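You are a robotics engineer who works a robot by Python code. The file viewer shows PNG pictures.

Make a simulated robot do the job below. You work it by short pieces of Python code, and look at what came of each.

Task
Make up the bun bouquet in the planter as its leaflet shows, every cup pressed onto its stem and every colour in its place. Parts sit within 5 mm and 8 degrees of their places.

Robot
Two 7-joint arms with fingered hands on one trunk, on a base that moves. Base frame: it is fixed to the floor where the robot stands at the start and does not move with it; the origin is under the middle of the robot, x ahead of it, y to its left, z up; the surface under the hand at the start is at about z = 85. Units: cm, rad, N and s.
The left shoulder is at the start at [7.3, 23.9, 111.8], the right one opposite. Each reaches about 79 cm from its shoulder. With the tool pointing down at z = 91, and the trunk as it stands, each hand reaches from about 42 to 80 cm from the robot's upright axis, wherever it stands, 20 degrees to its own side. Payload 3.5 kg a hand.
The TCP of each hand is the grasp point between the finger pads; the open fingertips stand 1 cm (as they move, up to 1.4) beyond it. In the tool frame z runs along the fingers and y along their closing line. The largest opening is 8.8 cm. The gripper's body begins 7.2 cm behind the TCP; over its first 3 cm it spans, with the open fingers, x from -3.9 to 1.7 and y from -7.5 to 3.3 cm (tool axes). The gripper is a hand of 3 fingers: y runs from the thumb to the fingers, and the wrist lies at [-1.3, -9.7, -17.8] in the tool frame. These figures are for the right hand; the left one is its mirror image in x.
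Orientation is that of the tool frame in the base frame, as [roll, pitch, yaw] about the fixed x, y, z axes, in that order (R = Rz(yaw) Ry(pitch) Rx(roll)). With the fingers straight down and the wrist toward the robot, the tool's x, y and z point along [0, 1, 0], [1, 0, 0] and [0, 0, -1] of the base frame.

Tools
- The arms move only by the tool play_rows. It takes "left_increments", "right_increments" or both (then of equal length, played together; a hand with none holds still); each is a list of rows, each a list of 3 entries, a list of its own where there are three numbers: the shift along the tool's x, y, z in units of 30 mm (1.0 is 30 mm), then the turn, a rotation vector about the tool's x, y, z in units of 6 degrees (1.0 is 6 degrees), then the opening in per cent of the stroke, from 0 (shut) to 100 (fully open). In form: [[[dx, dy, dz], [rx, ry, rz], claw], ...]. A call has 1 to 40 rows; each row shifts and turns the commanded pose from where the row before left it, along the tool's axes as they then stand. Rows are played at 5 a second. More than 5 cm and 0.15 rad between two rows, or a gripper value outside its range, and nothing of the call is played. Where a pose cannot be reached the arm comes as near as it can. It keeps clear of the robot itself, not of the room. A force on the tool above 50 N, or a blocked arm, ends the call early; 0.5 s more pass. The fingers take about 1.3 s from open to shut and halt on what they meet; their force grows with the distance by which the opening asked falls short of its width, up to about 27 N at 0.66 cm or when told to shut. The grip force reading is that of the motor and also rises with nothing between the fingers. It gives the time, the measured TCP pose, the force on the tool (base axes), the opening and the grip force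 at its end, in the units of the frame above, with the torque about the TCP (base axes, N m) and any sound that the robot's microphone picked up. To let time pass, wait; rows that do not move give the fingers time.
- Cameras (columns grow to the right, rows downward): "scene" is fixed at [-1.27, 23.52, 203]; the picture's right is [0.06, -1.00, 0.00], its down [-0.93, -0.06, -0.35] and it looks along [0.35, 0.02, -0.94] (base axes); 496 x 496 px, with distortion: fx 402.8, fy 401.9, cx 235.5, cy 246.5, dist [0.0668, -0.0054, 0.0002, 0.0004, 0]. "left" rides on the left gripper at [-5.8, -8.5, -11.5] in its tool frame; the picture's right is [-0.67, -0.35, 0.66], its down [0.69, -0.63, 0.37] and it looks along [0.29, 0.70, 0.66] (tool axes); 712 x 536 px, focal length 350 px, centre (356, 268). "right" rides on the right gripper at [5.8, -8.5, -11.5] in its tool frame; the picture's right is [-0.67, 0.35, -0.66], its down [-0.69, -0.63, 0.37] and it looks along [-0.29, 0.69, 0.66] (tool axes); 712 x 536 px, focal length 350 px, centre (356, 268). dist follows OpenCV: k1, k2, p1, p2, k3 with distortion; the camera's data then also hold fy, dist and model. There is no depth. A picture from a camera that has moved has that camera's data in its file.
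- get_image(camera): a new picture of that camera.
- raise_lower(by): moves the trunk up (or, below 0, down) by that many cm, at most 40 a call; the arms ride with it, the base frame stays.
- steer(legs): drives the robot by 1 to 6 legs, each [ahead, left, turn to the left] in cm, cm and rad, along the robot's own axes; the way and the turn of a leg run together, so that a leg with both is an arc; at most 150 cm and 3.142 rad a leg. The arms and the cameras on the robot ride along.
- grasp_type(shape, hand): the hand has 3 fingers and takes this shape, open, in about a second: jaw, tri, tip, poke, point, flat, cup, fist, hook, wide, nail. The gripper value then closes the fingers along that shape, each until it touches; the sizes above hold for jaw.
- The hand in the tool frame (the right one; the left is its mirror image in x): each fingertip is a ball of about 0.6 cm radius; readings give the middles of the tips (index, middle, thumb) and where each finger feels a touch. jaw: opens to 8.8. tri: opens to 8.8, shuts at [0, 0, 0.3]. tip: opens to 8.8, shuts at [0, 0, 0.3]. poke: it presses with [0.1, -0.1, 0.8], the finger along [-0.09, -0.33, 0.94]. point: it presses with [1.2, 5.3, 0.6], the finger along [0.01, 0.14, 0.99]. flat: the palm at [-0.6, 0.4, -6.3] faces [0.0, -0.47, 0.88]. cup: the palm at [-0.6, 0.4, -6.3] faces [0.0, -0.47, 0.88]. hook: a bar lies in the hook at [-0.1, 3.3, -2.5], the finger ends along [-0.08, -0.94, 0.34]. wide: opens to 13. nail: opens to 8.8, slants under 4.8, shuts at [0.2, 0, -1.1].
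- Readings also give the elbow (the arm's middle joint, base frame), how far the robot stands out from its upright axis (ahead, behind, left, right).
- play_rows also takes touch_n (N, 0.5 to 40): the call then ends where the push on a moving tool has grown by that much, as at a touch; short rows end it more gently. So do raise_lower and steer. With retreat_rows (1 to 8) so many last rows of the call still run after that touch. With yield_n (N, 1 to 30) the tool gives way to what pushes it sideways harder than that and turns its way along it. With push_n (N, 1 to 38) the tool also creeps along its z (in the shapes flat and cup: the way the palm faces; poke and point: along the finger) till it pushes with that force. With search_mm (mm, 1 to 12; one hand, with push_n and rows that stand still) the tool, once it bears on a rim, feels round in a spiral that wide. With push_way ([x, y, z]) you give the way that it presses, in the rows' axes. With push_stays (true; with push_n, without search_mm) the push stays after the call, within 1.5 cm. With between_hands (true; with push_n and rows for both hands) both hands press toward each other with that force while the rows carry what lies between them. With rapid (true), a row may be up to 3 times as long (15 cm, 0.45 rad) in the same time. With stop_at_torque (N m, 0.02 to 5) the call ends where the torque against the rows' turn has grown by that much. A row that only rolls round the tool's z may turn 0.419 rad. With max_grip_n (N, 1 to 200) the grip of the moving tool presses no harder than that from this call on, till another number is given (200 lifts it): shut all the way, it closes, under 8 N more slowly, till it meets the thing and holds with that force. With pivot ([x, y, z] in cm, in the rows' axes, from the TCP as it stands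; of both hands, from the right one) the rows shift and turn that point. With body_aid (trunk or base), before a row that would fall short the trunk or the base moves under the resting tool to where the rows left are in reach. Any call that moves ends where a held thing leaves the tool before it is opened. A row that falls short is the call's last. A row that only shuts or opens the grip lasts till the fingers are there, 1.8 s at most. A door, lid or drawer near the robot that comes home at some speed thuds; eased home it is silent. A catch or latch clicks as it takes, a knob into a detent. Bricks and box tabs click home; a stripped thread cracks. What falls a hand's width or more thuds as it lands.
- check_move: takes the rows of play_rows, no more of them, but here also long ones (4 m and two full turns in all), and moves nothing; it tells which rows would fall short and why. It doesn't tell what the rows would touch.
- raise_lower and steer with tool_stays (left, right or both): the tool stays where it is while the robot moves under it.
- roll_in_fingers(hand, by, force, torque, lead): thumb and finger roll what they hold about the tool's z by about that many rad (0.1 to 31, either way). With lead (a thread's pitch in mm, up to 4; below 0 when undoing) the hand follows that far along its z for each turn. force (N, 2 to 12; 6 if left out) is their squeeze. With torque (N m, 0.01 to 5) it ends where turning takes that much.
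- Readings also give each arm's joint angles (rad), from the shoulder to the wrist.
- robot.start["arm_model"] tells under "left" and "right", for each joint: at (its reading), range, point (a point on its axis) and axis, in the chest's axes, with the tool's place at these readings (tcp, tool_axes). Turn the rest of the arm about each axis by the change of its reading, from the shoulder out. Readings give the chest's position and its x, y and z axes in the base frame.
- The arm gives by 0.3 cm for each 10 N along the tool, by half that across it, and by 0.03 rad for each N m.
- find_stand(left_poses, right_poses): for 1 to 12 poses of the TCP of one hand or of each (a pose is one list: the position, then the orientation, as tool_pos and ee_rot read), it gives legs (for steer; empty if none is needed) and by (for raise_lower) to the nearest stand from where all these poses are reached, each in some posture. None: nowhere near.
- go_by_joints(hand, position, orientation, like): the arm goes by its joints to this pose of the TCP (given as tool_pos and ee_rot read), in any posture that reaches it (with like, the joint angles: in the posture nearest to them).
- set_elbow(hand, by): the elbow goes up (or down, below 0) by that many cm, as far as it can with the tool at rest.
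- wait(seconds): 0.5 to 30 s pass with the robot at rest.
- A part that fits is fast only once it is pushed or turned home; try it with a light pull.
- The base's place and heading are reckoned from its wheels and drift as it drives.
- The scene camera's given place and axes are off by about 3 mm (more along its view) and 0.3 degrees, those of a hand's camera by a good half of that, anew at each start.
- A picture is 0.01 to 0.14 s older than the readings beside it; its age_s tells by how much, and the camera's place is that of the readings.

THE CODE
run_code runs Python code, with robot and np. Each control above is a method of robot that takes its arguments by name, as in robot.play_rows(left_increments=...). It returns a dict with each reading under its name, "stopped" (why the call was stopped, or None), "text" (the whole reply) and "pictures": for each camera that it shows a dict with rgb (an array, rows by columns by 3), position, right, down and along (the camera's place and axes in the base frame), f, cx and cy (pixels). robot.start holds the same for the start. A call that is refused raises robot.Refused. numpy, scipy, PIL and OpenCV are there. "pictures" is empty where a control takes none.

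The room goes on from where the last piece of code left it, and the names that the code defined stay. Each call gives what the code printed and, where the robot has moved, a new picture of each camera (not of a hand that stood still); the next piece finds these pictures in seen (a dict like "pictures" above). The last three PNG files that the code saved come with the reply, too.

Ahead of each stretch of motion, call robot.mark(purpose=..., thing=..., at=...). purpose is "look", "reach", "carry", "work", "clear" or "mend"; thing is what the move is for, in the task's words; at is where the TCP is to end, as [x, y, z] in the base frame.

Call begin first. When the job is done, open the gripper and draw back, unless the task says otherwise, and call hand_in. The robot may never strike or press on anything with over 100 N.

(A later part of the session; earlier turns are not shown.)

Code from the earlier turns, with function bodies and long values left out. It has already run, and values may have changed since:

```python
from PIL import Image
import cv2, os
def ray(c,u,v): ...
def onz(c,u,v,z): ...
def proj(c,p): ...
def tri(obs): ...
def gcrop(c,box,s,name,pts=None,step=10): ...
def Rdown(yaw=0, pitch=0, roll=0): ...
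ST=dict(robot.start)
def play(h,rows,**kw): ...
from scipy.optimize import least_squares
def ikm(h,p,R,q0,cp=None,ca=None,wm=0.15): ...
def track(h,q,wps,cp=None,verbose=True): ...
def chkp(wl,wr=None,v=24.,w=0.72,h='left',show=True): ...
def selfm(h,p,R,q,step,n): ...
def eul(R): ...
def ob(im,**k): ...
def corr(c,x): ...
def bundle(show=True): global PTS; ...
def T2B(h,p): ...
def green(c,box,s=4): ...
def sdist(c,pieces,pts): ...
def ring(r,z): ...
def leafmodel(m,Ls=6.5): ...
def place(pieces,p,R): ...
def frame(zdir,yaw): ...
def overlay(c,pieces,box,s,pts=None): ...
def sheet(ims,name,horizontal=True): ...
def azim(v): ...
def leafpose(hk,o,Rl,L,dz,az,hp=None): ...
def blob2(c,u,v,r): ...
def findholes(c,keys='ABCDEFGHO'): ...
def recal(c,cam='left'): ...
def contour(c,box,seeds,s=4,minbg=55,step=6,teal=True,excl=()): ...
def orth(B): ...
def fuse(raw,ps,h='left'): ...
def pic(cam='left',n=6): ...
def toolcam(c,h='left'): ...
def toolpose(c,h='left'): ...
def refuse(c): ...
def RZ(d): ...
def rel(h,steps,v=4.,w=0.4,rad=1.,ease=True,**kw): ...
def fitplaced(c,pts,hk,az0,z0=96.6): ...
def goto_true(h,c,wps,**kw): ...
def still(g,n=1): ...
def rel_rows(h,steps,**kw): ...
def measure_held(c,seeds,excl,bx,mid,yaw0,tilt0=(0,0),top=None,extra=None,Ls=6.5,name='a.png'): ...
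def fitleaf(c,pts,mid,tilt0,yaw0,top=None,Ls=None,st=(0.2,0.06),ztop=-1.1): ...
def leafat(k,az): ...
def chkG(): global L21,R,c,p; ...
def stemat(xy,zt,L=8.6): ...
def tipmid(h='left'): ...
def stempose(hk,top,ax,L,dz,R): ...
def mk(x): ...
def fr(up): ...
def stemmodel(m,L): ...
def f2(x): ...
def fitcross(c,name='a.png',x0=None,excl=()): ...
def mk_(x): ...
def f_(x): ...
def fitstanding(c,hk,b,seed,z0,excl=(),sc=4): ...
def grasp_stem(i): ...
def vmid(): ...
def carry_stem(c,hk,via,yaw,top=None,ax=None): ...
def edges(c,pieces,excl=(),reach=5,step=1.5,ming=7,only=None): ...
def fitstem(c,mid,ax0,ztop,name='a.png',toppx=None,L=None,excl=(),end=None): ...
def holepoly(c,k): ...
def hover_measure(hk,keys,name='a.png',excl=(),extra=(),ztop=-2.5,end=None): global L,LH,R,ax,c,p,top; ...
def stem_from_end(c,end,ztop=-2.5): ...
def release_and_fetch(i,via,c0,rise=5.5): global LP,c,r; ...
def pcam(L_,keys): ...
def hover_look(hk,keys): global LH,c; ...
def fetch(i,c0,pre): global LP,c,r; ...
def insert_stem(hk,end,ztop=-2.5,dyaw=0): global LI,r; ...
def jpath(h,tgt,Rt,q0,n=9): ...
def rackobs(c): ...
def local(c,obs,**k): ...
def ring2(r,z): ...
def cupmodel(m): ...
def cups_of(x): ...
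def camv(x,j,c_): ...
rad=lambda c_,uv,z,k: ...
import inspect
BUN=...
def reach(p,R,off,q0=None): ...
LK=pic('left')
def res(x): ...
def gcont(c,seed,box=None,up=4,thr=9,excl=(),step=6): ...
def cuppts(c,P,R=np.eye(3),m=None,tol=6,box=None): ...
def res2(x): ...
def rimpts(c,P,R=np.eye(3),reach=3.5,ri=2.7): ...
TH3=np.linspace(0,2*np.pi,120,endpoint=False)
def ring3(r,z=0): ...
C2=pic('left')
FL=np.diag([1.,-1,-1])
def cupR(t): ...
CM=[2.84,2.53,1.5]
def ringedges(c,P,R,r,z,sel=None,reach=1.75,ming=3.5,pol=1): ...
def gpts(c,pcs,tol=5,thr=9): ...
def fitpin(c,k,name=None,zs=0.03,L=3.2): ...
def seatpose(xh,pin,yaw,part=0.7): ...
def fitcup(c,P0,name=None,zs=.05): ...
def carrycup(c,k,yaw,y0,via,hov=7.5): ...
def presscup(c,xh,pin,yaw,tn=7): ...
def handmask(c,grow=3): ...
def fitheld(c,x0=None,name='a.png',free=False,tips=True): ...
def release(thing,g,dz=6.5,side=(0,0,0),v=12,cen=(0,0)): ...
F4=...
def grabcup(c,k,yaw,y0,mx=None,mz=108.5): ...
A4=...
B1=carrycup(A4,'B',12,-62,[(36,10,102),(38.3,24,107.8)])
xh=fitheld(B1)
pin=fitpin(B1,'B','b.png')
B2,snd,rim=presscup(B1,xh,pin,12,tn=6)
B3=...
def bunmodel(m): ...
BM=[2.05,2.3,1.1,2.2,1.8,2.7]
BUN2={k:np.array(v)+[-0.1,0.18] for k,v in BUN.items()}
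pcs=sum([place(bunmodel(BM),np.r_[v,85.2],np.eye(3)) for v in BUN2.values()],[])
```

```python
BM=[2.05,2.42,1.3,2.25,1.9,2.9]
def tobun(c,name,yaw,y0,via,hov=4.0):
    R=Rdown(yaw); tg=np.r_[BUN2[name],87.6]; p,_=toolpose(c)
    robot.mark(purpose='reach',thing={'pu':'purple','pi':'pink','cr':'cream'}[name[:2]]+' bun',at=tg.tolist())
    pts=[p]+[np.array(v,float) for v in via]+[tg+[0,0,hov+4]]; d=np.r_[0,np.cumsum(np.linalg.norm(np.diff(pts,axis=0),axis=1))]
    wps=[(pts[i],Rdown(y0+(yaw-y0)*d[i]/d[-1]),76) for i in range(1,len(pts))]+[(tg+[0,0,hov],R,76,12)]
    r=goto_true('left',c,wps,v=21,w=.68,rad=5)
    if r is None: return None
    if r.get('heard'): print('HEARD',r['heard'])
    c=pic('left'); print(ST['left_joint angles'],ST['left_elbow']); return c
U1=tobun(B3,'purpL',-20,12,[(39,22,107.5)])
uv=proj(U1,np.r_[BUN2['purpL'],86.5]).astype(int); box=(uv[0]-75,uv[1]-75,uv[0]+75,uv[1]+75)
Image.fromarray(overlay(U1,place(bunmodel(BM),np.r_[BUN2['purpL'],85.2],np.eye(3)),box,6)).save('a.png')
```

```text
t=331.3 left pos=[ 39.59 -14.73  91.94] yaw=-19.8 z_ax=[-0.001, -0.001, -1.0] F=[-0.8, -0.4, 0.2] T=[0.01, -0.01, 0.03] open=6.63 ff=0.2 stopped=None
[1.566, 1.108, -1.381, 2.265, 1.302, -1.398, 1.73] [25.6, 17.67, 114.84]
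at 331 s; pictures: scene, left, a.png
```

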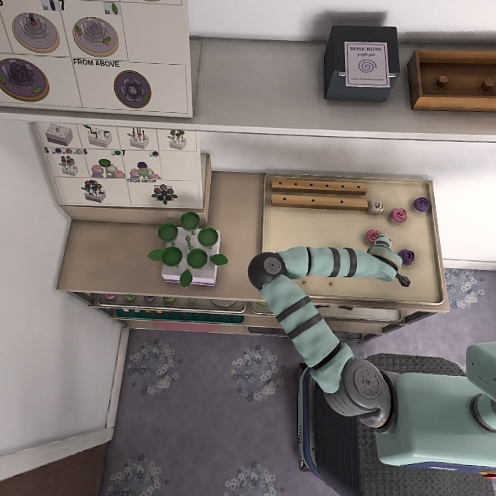

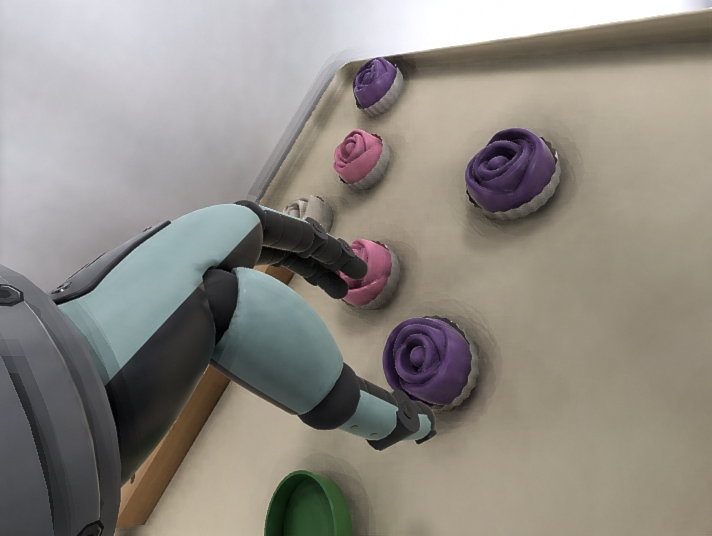

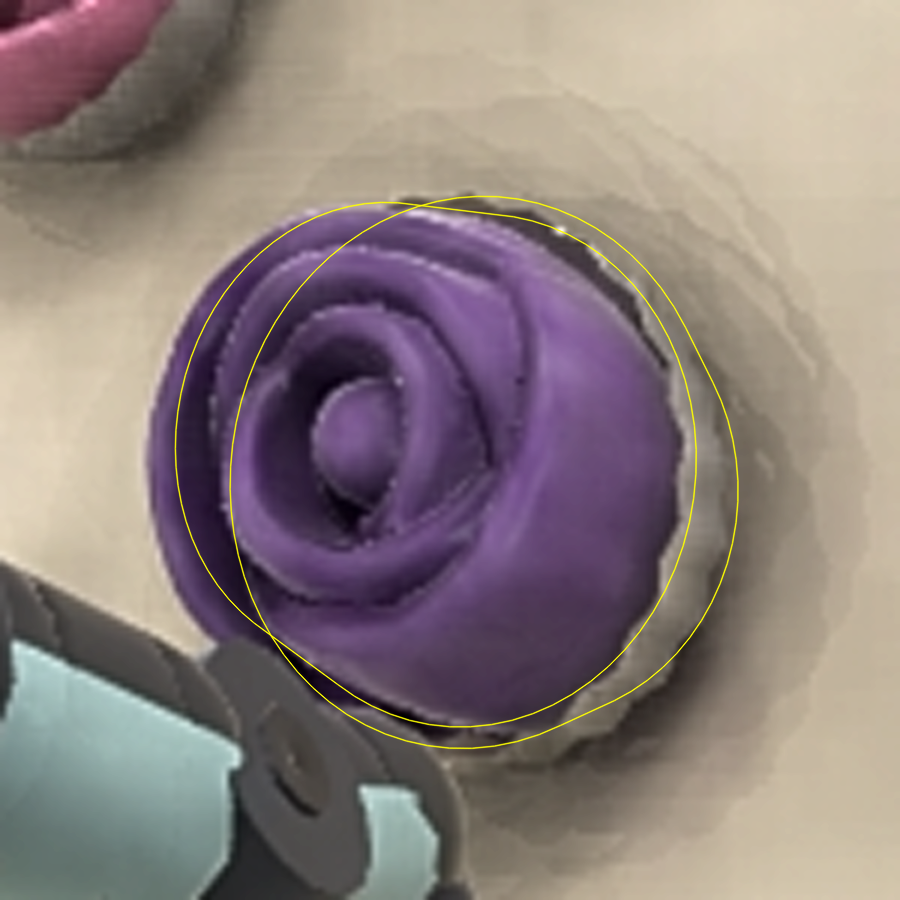

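```python
print(box)
gcrop(U1,(320,45,580,240),4.5,'a.png')
bud=np.array([box[0]+358/6-.5,box[1]+440/6-.5])
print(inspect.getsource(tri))
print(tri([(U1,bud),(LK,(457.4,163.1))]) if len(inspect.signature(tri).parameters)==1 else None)
```

```text
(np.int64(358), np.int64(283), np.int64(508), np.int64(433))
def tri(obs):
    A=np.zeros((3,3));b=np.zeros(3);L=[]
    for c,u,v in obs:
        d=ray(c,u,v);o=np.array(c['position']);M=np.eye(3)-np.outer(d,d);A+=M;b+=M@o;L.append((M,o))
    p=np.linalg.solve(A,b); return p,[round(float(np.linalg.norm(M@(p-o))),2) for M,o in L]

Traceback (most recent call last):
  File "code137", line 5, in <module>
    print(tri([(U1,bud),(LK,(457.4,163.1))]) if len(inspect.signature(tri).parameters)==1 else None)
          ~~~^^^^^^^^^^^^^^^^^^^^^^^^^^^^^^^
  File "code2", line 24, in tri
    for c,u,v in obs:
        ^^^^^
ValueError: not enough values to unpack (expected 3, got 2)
at 331 s; pictures: a.png
```

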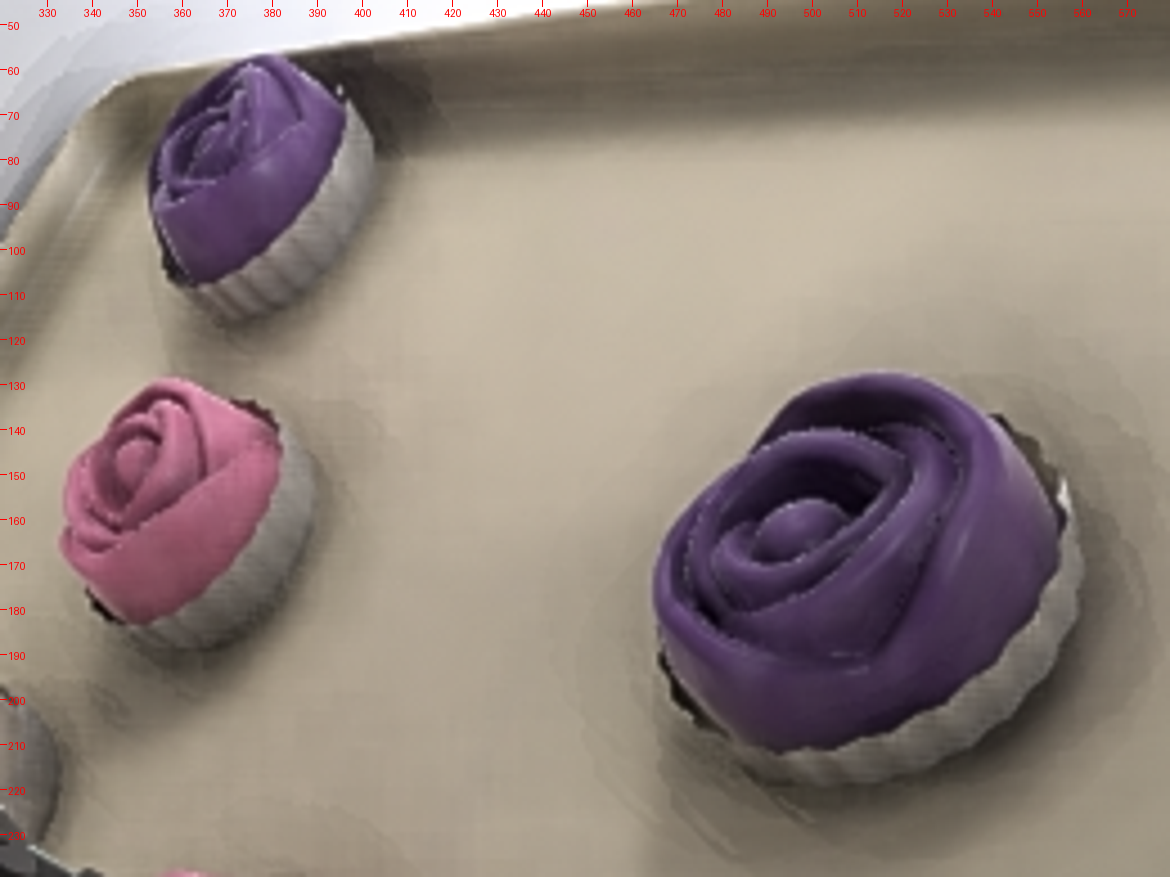

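```python
buds=dict(purpL=[(U1,*bud),(LK,457.4,163.1)],purpR=[(U1,320+800/4.5-.5,45+530/4.5-.5),(LK,462.1,96.4)],pinkB=[(U1,320+133/4.5-.5,45+460/4.5-.5),(LK,384.1,126.2)])
for k,o in buds.items(): print(k,tri(o))
def bunpts(c,P,R=np.eye(3),rc=2.36,hc=1.3,tol=4):
    ring_=place([ring3(rc,hc)],P,R); uv=proj(c,ring_[0]); x0,y0,x1,y1=(int(max(uv[:,0].min()-15,0)),int(max(uv[:,1].min()-15,0)),int(min(uv[:,0].max()+15,712)),int(min(uv[:,1].max()+15,536)))
    im=c['rgb'].astype(np.float32); g=(im[...,0]+im[...,2])/2-im[...,1]; up=4
    G=cv2.resize(g[y0:y1,x0:x1],None,fx=up,fy=up,interpolation=cv2.INTER_LINEAR)
    cs,_=cv2.findContours((G>9).astype(np.uint8),cv2.RETR_LIST,cv2.CHAIN_APPROX_NONE)
    Q=np.concatenate([k[:,0] for k in cs if len(k)>60]).astype(float); Q=((Q+.5)/up-.5+[x0,y0])[::4]
    Q=Q[(Q[:,0]>x0+2)&(Q[:,0]<x1-3)&(Q[:,1]>y0+2)&(Q[:,1]<y1-3)]; Q=Q[~handmask2(c)[Q[:,1].round().astype(int),Q[:,0].round().astype(int)]]
    cam=R.T@(c['position']-P); cam=cam[:2]/np.linalg.norm(cam[:2]); near=np.c_[np.cos(TH3),np.sin(TH3)]@cam>0.35
    D=np.linalg.norm(Q[:,None]-uv[None],axis=2)
    return Q[near[D.argmin(1)]&(abs(sdist(c,ring_,Q))<tol)]
def handmask2(c,grow=3):
    im=c['rgb'].astype(int); r,g,b=im[...,0],im[...,1],im[...,2]
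    m=(((b>=r+1)&(abs(g-b)<10)&(abs(r-g)<5)&(g<85))|((b>r+10)&(g>r+10)&(g-b<12))).astype(np.uint8)
    m=cv2.morphologyEx(m,cv2.MORPH_OPEN,np.ones((3,3),np.uint8))
    return cv2.dilate(m,np.ones((2*grow+1,2*grow+1),np.uint8))>0
names=['purpL','purpR','pinkB','purpFar','pinkA']; V=[U1,F4,LK,C2]
x=np.r_[2.36,1.4,np.concatenate([BUN2[k] for k in names])]
for tol in(5,3,2):
    O=[]
    for i,k in enumerate(names):
        for c in V:
            uv=proj(c,np.r_[x[2+2*i:4+2*i],86.5])
            if 25<uv[1]<510:
                q=bunpts(c,np.r_[x[2+2*i:4+2*i],85.2],rc=x[0],hc=x[1],tol=tol)
                if len(q)>12: O.append((i,c,q))
    s=least_squares(lambda y:np.concatenate([sdist(c,[ring3(y[0],85.2+y[1])+np.r_[y[2+2*i:4+2*i],0]],q)/.7/np.sqrt(len(q)/15) for i,c,q in O]),x,loss='soft_l1');x=s.x
print(x[:2],dict(zip(names,x[2:].reshape(-1,2))),s.cost)
Image.fromarray(overlay(U1,[ring3(x[0],85.2+x[1])+np.r_[x[2+2*i:4+2*i],0] for i in range(5)],(320,45,580,420),3,np.concatenate([q for i,c,q in O if c is U1])[::3])).save('a.png')
```

```text
purpL (array([ 39.43, -14.59,  88.07]), [0.01, 0.01])
purpR (array([ 41.38, -25.5 ,  88.2 ]), [0.02, 0.02])
pinkB (array([ 55.19, -24.76,  88.26]), [0.06, 0.06])
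[2.33 1.62] {'purpL': array([ 39.6 , -14.61]), 'purpR': array([ 41.41, -25.76]), 'pinkB': array([ 55.03, -24.6 ]), 'purpFar': array([ 59.19, -31.92]), 'pinkA': array([ 47.33, -16.58])} 38.8536526933756
at 331 s; pictures: a.png
```

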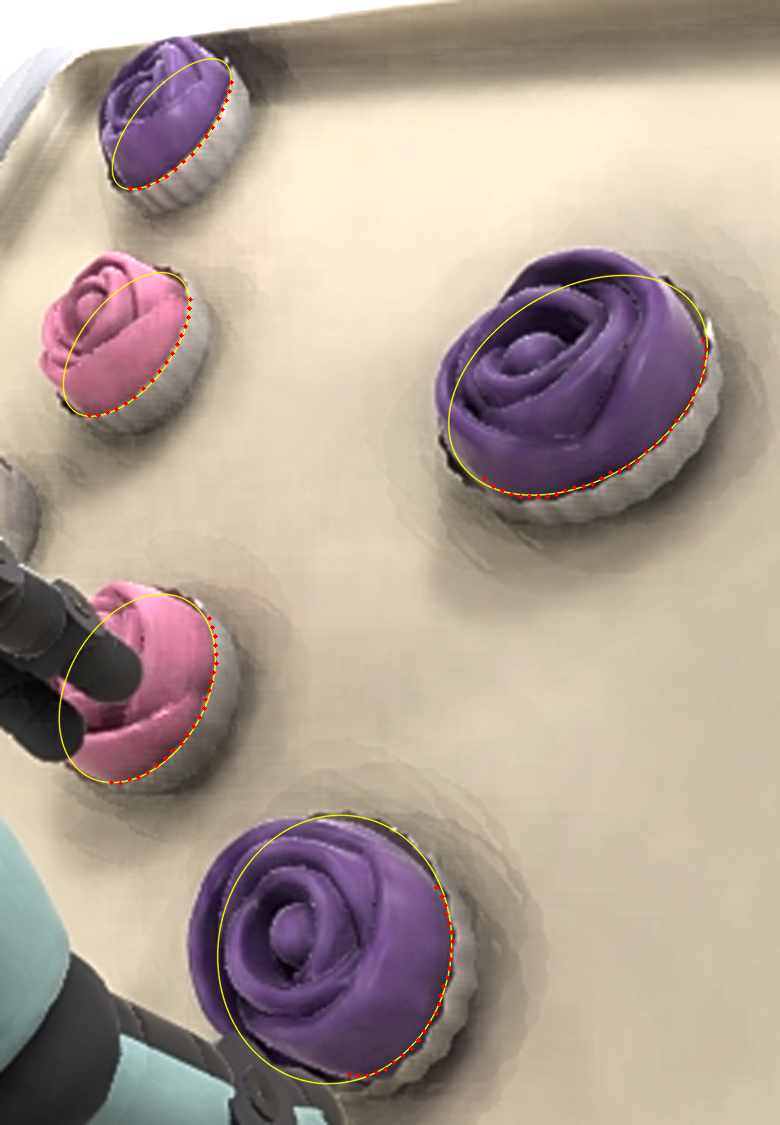

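```python
for i,k in enumerate(names): BUN2[k]=x[2+2*i:4+2*i]
BM=[2.05,2.4,1.55,2.25,1.95,2.9]
def grabbun(c,xy,yaw,z=87.55,f=3.5):
    R=Rdown(yaw); tg=np.r_[xy,z]+R@[-0.03,0.05,0]
    r=goto_true('left',c,[(tg+[0,0,1.8],R,72),(tg,R,68,5)],v=7,rad=1,extra=still(0),max_grip_n=f)
    if r is None: return None
    if r.get('heard'): print('HEARD',r['heard'])
    c=pic('left'); print(toolpose(c)[0],ST['left_fingertips'],ST['left_touch']); return c
U2=grabbun(U1,[39.55,-14.6],-20)
t=toolcam(U2);p,R=toolpose(U2);Pb=R.T@(np.array([39.55,-14.6,85.2])-p);print(Pb)
Image.fromarray(overlay(t,place(bunmodel(BM),Pb,FL),(305,255,465,415),6)).save('a.png')
```

```text
t=334.3 left pos=[ 39.36 -14.53  87.59] yaw=-20.1 z_ax=[-0.002, -0.001, -1.0] F=[-0.5, 0.0, 0.5] T=[0.02, 0.01, -0.02] open=4.14 ff=3.3 stopped=None
[ 39.4  -14.53  87.56] [[-0.75, 2.28, 0.32], [0.72, 2.36, 0.22], [-0.01, -3.06, 0.32]] [[-0.52, 1.96, 0.56], [0.71, 1.96, 0.55], [0.19, -2.54, 0.53]]
[-0.02  0.17  2.36]
at 334 s; pictures: scene, left, a.png
```

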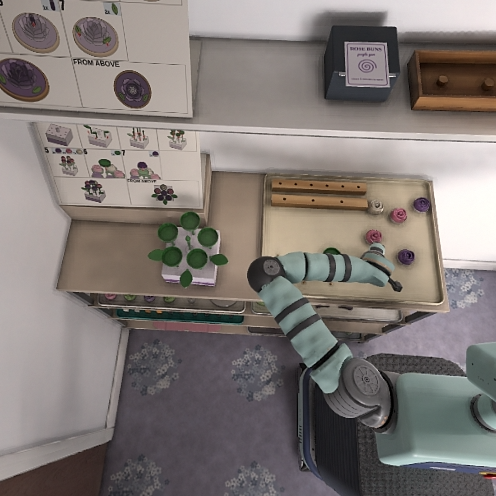

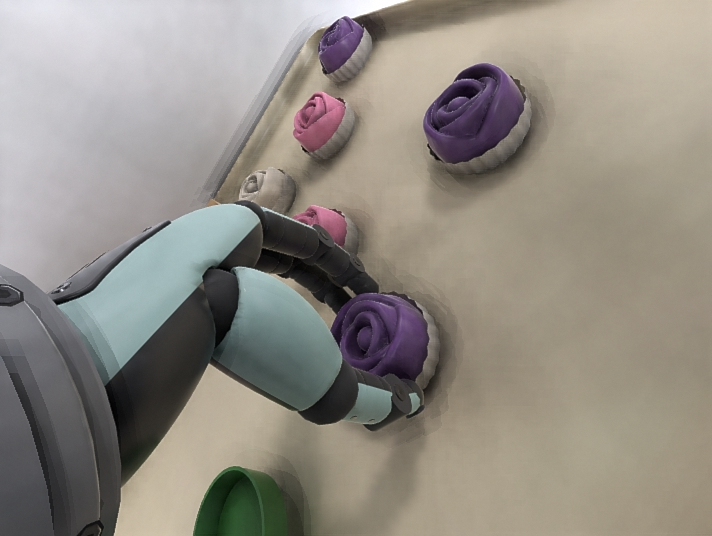

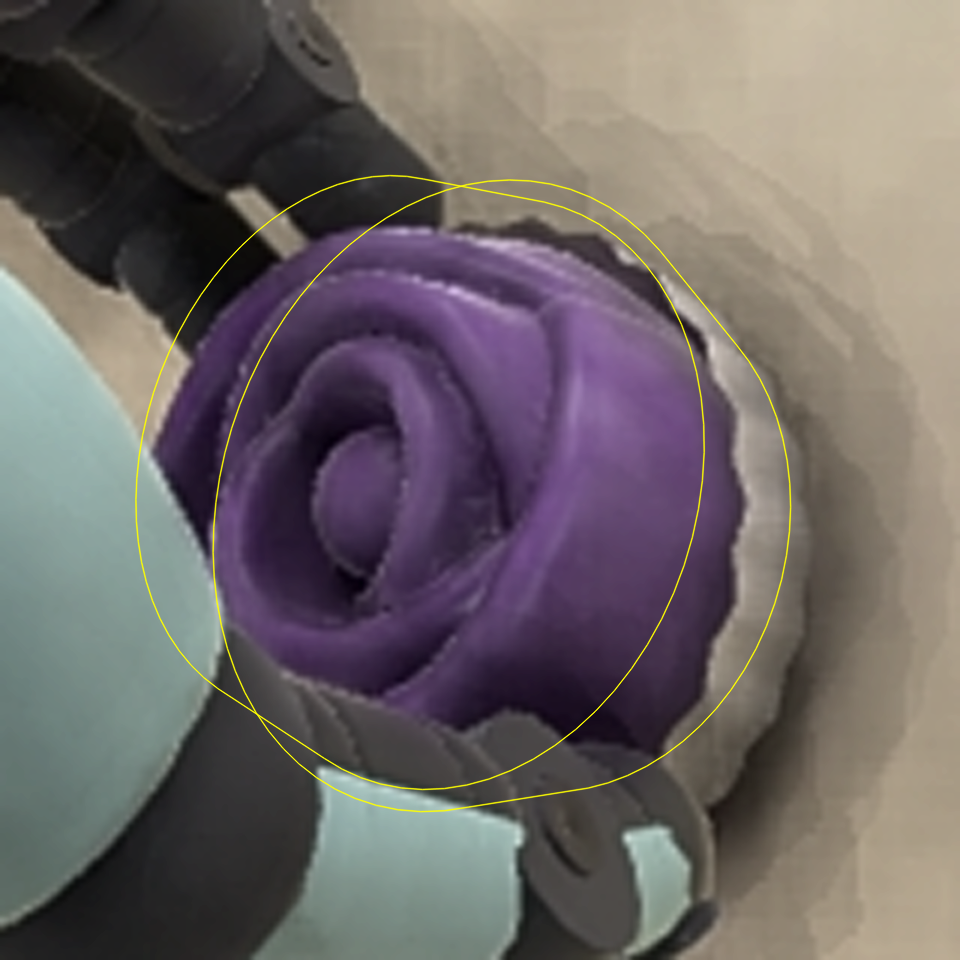

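```python
rows=[[[0,-0.1/3,0],[0,0,0],60],[[0,-0.1/3,0.15/3],[0,0,0],60],[[0,-0.05/3,0.3/3],[0,0,0],60]]+still(0)
r=play('left',rows,max_grip_n=3.5)
U3=pic('left'); print(toolpose(U3)[0],ST['left_fingertips'],ST['left_touch'])
def fitbun(c,name='a.png',z0=None):
    t=toolcam(c); F=np.array(ST['left_fingertips']); yc=((F[0,1]+F[1,1])/2+F[2,1])/2+.05
    x=np.array([0,yc,z0,0,0.])
    for tol in(7,4,2.5):
        q=bunpts(t,x[:3],cupR(x[3:]),rc=2.33,hc=1.6,tol=tol)
        def f(y):
            P,R=y[:3],cupR(y[3:]); rad=np.linalg.norm(((F-P)@R)[:,:2],axis=1)
            return np.r_[sdist(t,place([ring3(2.33,1.6)],P,R),q)/.8/np.sqrt(len(q)/15),(rad-rad.mean())/.08,(y[2]-z0)/.12,y[3:]/.04]
        s=least_squares(f,x,loss='soft_l1');x=s.x
    print('bun base in tool',x[:3],'tilt',np.degrees(x[3:]),len(q),'cost %.1f'%s.cost)
    if name: Image.fromarray(overlay(t,place(bunmodel(BM),x[:3],cupR(x[3:])),(305,255,465,415),6,q[::2])).save(name)
    return x
xb=fitbun(U3,z0=toolpose(U3)[0][2]-85.2)
```

```text
t=336.3 left pos=[ 39.26 -14.37  87.04] yaw=-20.1 z_ax=[-0.002, -0.001, -1.0] F=[0.3, 0.4, -0.1] T=[-0.01, 0.02, 0.04] open=4.14 ff=3.7 stopped=None
[ 39.23 -14.41  87.07] [[-0.66, 2.48, 0.35], [0.64, 2.48, 0.29], [-0.01, -3.06, 0.32]] [[-0.64, 2.08, 0.38], [0.61, 2.04, 0.38], [0.06, -2.54, 0.16]]
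bun base in tool [ 0.43 -0.27  1.86] tilt [1.28 7.13] 78 cost 10.5
at 336 s; pictures: scene, left, a.png
```

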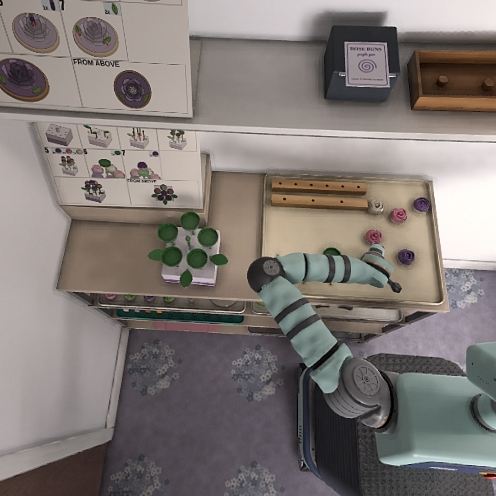

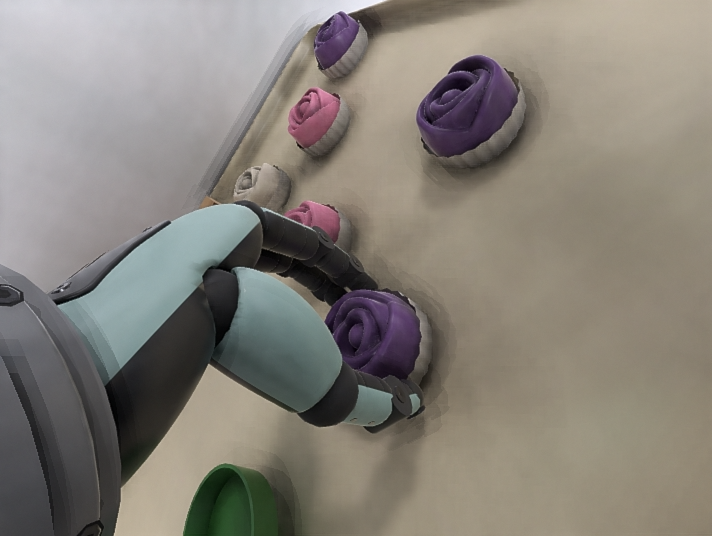

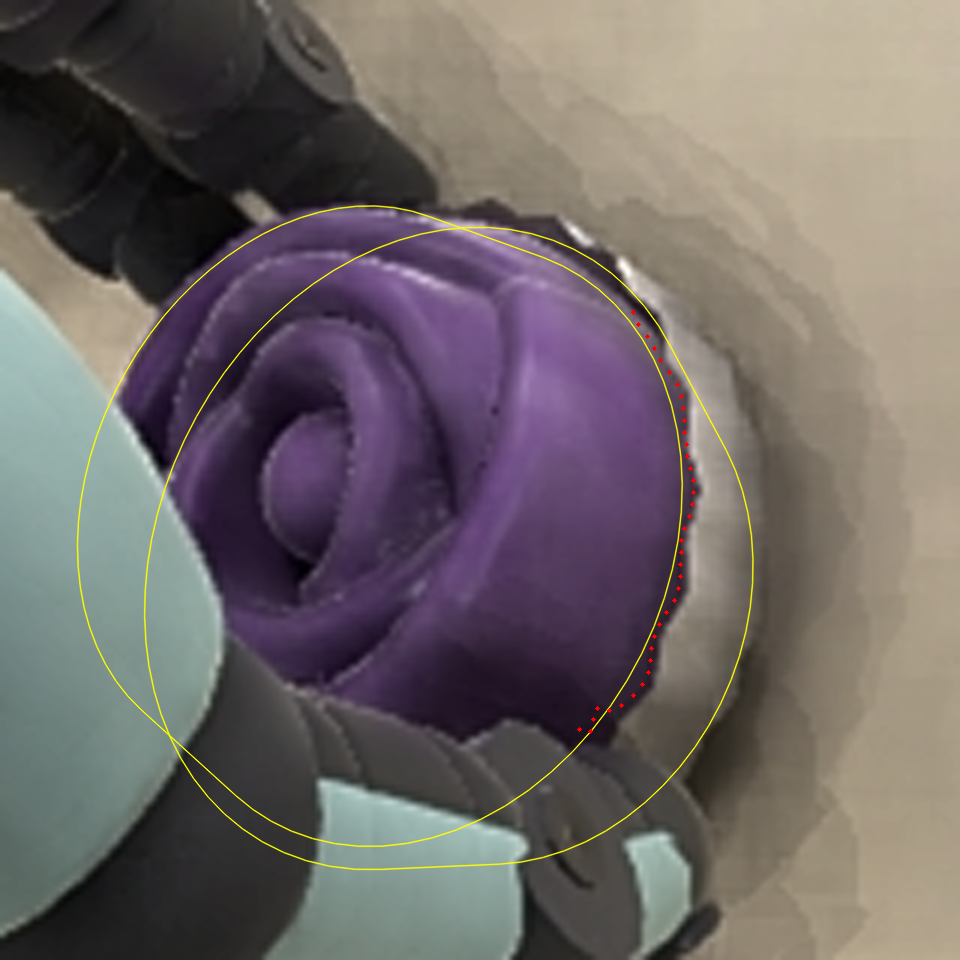

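```python
t=toolcam(U3); 
def tz(t,u,v,z):
    d=ray(t,u,v); return t['position']+d*(z-t['position'][2])/d[2]
print('bud',tz(t,355.8,335.3,-1.0))
def fitbun(c,name='a.png',z0=None,rc=2.36,hc=1.5,ts=.005):
    t=toolcam(c); F=np.array(ST['left_fingertips']); yc=((F[0,1]+F[1,1])/2+F[2,1])/2+.05
    x=np.array([0,yc,z0,0,0.])
    for tol in(7,4,2.5):
        q=bunpts(t,x[:3],cupR(x[3:]),rc=rc,hc=hc,tol=tol)
        def f(y):
            P,R=y[:3],cupR(y[3:]); rad=np.linalg.norm(((F-P)@R)[:,:2],axis=1)
            return np.r_[sdist(t,place([ring3(rc,hc)],P,R),q)/.8/np.sqrt(len(q)/15),(rad-rad.mean())/.08,(y[2]-z0)/.05,y[3:]/ts]
        s=least_squares(f,x,loss='soft_l1');x=s.x
    print('bun base in tool',x[:3],'tilt',np.degrees(x[3:]),len(q),'cost %.1f'%s.cost)
    if name: Image.fromarray(overlay(t,place(bunmodel(BM),x[:3],cupR(x[3:])),(305,255,465,415),6,q[::2])).save(name)
    return x
BM=[2.05,2.4,1.5,2.25,1.95,2.9]
xb=fitbun(U3,z0=1.87,name=None)
RIM=dict(H=[39.28,44.05,101.94],D=[32.24,35.46,101.94],F=[32.47,42.2,101.94],A=[42.76,38.4,101.94],B=[38.55,33.08,101.94]); RIM={k:np.array(v) for k,v in RIM.items()}
def carrybun(c,thing,k,yaw,y0,via,hov=6.3,lift=7):
    p,R=toolpose(c); robot.mark(purpose='carry',thing=thing,at=(RIM[k]+[0,0,0.9]).tolist())
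    pts=[p+[0,0,lift]]+[np.array(v,float) for v in via]+[RIM[k]+[0,0,hov]]
    d=np.r_[0,np.cumsum(np.linalg.norm(np.diff(pts,axis=0),axis=1))]
    wps=[(pts[0],R,0,10)]+[(pts[i],Rdown(y0+(yaw-y0)*d[i]/d[-1]),0) for i in range(1,len(pts))]
    r=goto_true('left',c,wps,v=18,rad=4)
    if r is None: return None
    if r.get('heard'): print('HEARD',r['heard'])
    c=pic('left'); print(ST['left_joint angles'],ST['left_elbow'],ST['left_fingertips'],ST['left_touch']); return c
U4=carrybun(U3,'purple bun','F',15,-20,[(38,5,102),(33.5,27,108.3)])
xb=fitbun(U4,z0=1.87)
xc=fitcup(U4,RIM['F'],'b.png')
```

```text
bud [ 0.07 -0.4  -1.  ]
bun base in tool [ 0.23 -0.24  1.87] tilt [0.04 0.07] 79 cost 7.5
t=341.8 left pos=[ 32.29  42.1  108.09] yaw=15.1 z_ax=[-0.004, 0.0, -1.0] F=[-0.2, 0.5, -0.4] T=[0.01, -0.03, 0.03] open=4.07 ff=3.8 stopped=None
[1.614, 2.161, -1.489, 1.403, 2.306, -1.199, 0.169] [-2.4, 27.23, 122.76] [[-0.82, 2.38, 0.31], [0.64, 2.48, 0.29], [0.0, -3.1, 0.2]] [[-0.67, 1.96, 0.29], [0.7, 2.07, 0.27], [0.05, -2.69, 0.17]]
bun base in tool [ 0.28 -0.23  1.86] tilt [0.07 0.07] 79 cost 8.7
cup rim [ 32.36  42.22 102.05] tilt [-0.83 -0.74] n 107 71 cost 16.0
at 342 s; pictures: scene, left, a.png, b.png
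```

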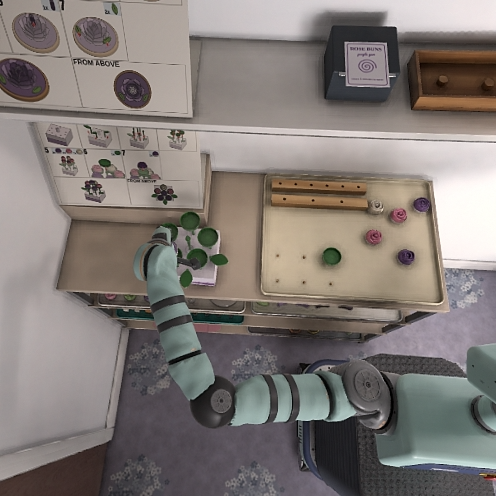

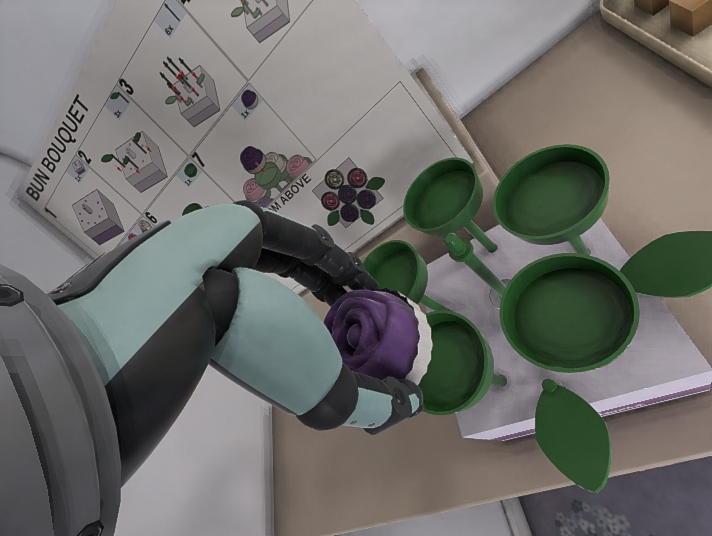

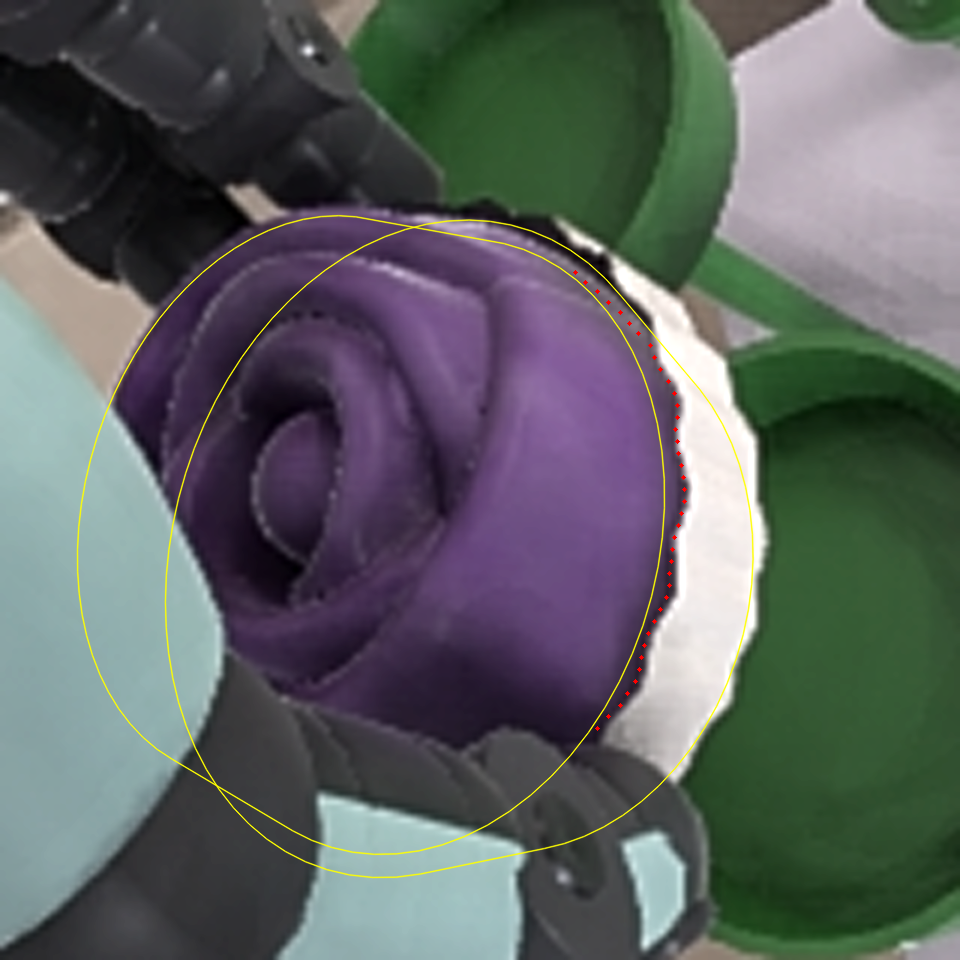

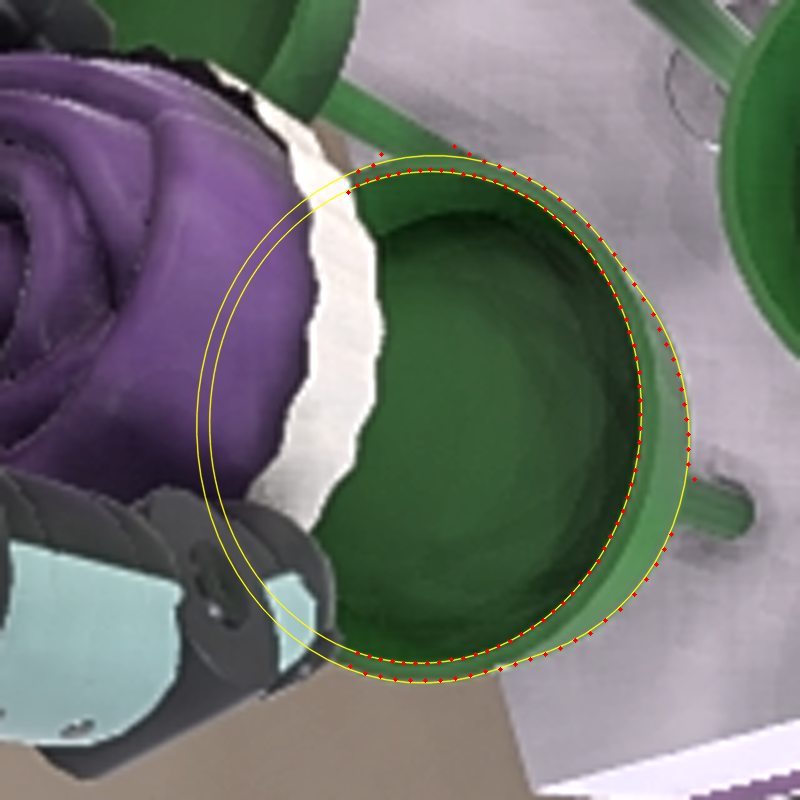

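```python
def lowerbun(c,off,rim,yaw,dz=1.03):
    R=Rdown(yaw); tg=np.array(rim)-R@[off[0],off[1],0]+[0,0,dz]
    r=goto_true('left',c,[(tg+[0,0,2.2],R,0),(tg+[0,0,1],R,0),(tg,R,0,1.5)],v=2.5,rad=.5,touch_n=2.0)
    if r is None: return None
    c=pic('left'); print('HEARD',r.get('heard'),'off target',toolpose(c)[0]-tg,ST['left_touch']); return c
U5=lowerbun(U4,[0.2,-0.22],[32.38,42.21,102.0],15)
gcrop(U5,(305,255,465,415),6,'a.png')
```

```text
t=345.0 left pos=[ 32.8   41.86 103.06] yaw=15.1 z_ax=[0.004, 0.001, -1.0] F=[0.2, -1.1, -0.4] T=[0.03, 0.01, 0.03] open=4.07 ff=3.3 stopped=None
HEARD None off target [ 0.16 -0.12  0.04] [[-0.58, 2.02, 0.28], [0.67, 2.09, 0.39], [0.19, -2.63, 0.21]]
at 345 s; pictures: scene, left, a.png
```

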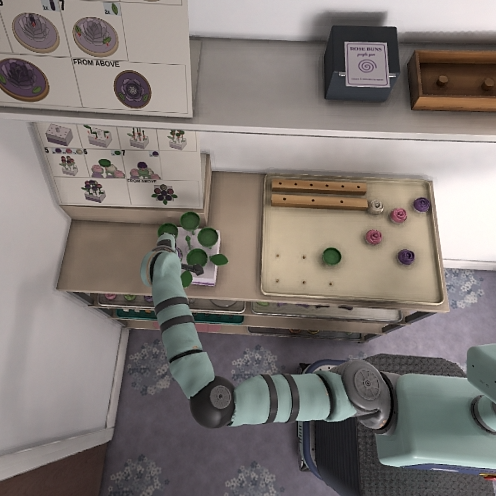

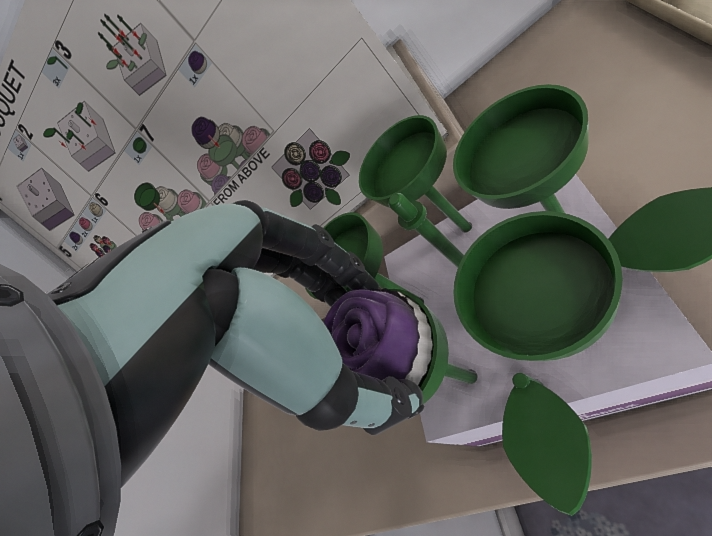

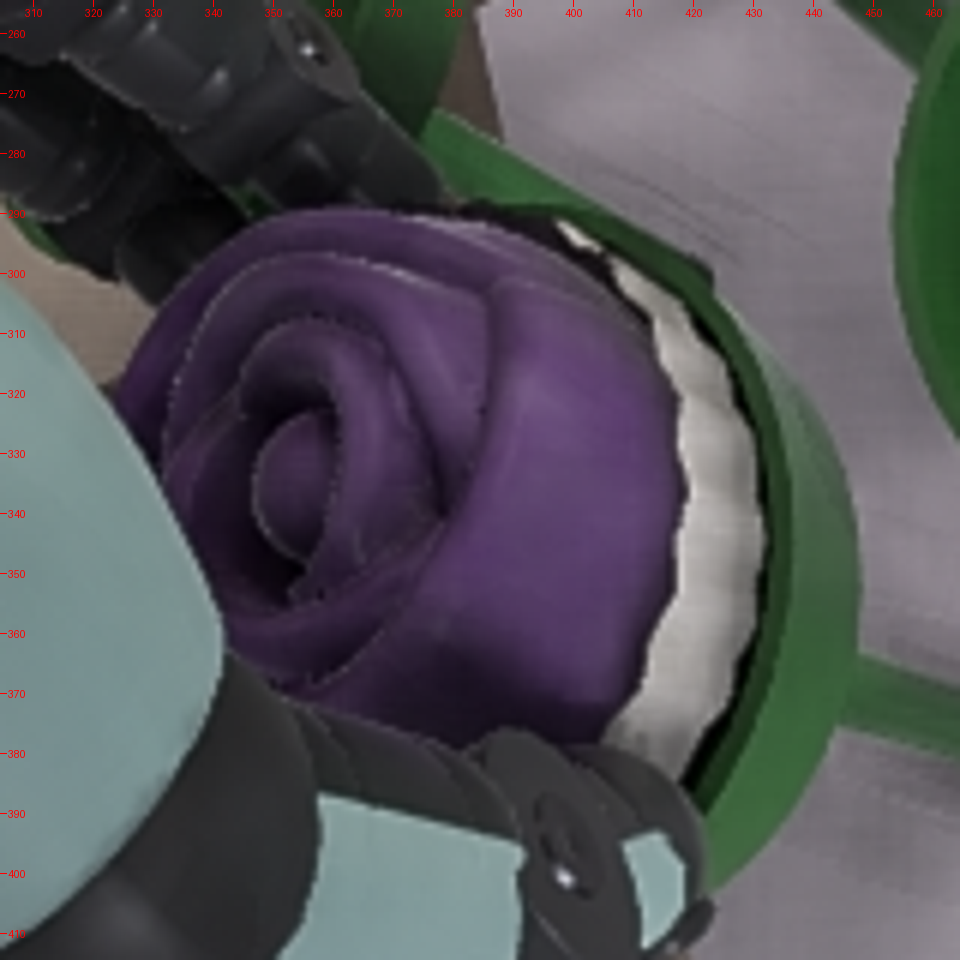

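```python
t=toolcam(U5)
q=cuppts(t,np.array([0.2,-0.2,1.03]),FL,tol=7); q=q[q[:,0]>418]
s=least_squares(lambda y:np.r_[sdist(t,place(cupmodel(CM),y,FL),q)/.5/np.sqrt(len(q)/20),(y[2]-1.05)/.15],[.2,-.2,1.03],loss='soft_l1');print(s.x,len(q))
Image.fromarray(overlay(t,place(cupmodel(CM)+[ring3(2.65)],s.x,FL),(305,255,465,415),6,q)).save('a.png')
for k in 'DBA': fitcup(U5,RIM[k],zs=.3)
```

```text
[ 0.35 -0.3   1.09] 69
cup rim [ 32.23  35.5  102.  ] tilt [-0.7 -0.5] n 271 113 cost 16.3
cup rim [ 38.52  33.17 101.97] tilt [-0.45 -0.89] n 211 116 cost 17.7
cup rim [ 43.07  38.45 101.97] tilt [-0.01  0.03] n 147 114 cost 54.4
at 345 s; pictures: a.png
```

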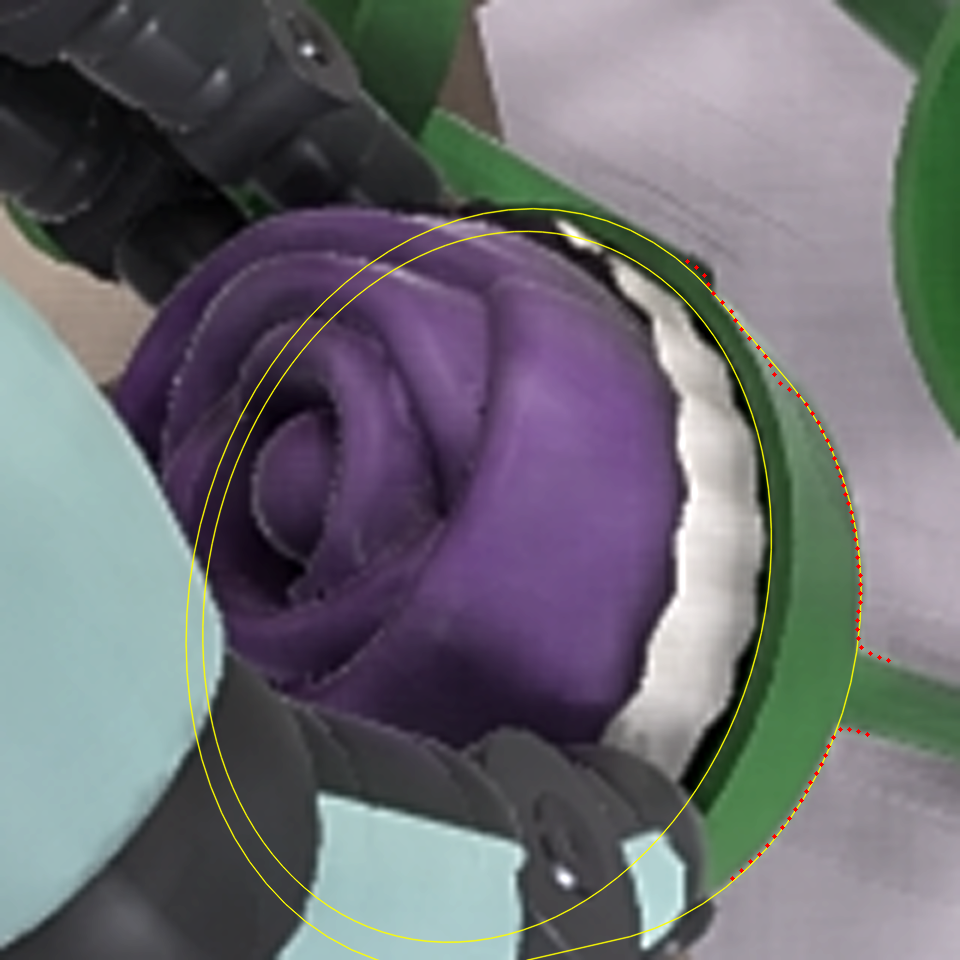

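```python
U6=release('purple bun',68,dz=5.8,side=(0.3,-1.0,0))
xc=fitcup(U6,RIM['F'],None)
uv=proj(U6,RIM['F']).astype(int); box=(uv[0]-85,uv[1]-85,uv[0]+75,uv[1]+75)
Image.fromarray(overlay(U6,place(bunmodel(BM),xc[:3]-[0,0,1.17],np.eye(3))+[ring3(2.65)+xc[:3]],box,6)).save('a.png')
```

```text
t=347.4 left pos=[ 33.    40.91 108.91] yaw=15.3 z_ax=[0.004, 0.001, -1.0] F=[0.3, 0.4, -1.6] T=[-0.02, -0.01, -0.01] open=5.82 ff=0.0 stopped=None
cup rim [ 32.59  41.93 101.88] tilt [9.36 2.87] n 95 44 cost 67.9
at 347 s; pictures: scene, left, a.png
```

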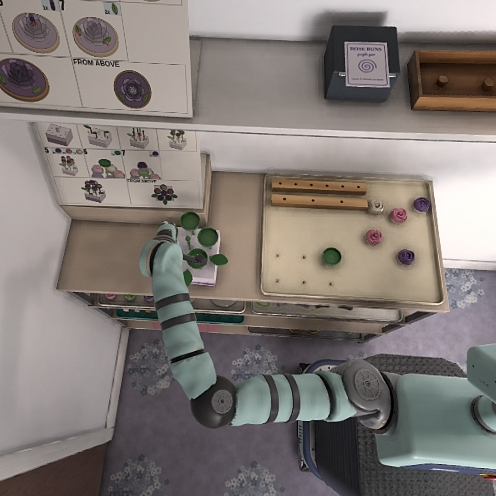

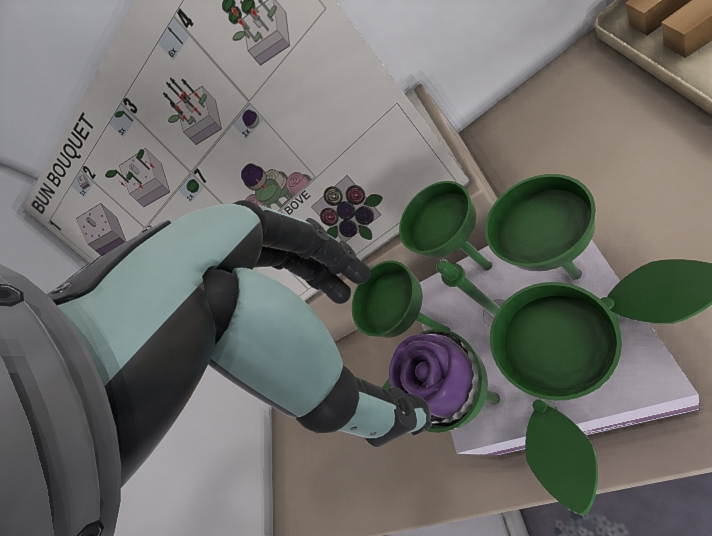

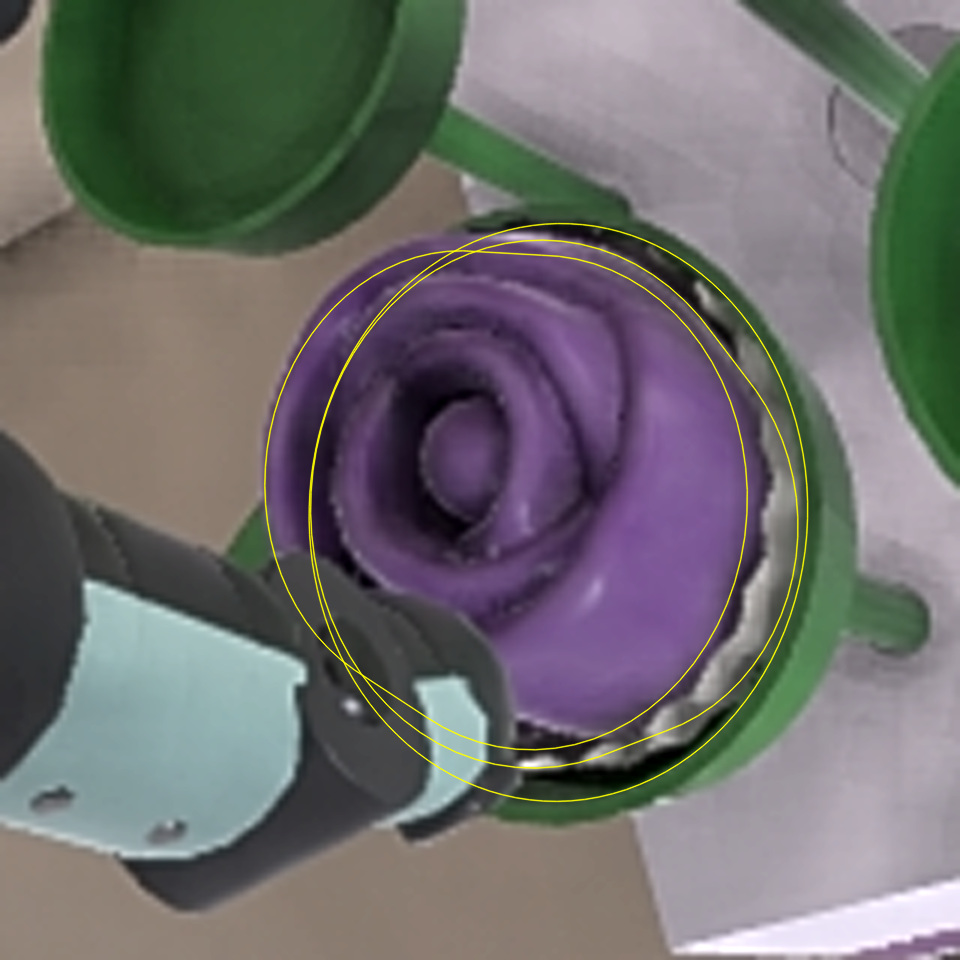

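```python
budF=(U6,box[0]+468/6-.5,box[1]+455/6-.5); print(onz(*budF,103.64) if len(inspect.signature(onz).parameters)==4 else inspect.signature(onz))
def fitbunw(c,name,img='a.png'):
    x=np.array(BUN2[name],float)
    for tol in(7,4,2.5):
        q=bunpts(c,np.r_[x,85.2],rc=2.36,hc=1.55,tol=tol)
        s=least_squares(lambda y:sdist(c,[ring3(2.36,86.75)+np.r_[y,0]],q)/.8,x,loss='soft_l1');x=s.x
    print(name,x,'was',BUN2[name],len(q))
    uv=proj(c,np.r_[x,86.5]).astype(int); box=(uv[0]-75,uv[1]-75,uv[0]+75,uv[1]+75)
    if img: Image.fromarray(overlay(c,place(bunmodel(BM),np.r_[x,85.2],np.eye(3)),box,6,np.r_[q[::2],[proj(c,np.r_[x,88.1])]])).save(img)
    return x
V1=tobun(U6,'pinkA',-20,15,[(37,26,108.5)])
xy=fitbunw(V1,'pinkA')
```

```text
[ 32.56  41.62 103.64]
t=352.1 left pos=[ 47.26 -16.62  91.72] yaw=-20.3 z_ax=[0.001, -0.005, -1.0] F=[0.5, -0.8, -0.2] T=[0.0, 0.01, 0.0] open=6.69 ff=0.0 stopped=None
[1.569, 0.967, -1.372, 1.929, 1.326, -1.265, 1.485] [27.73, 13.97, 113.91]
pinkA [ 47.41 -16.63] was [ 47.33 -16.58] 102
at 352 s; pictures: scene, left, a.png
```

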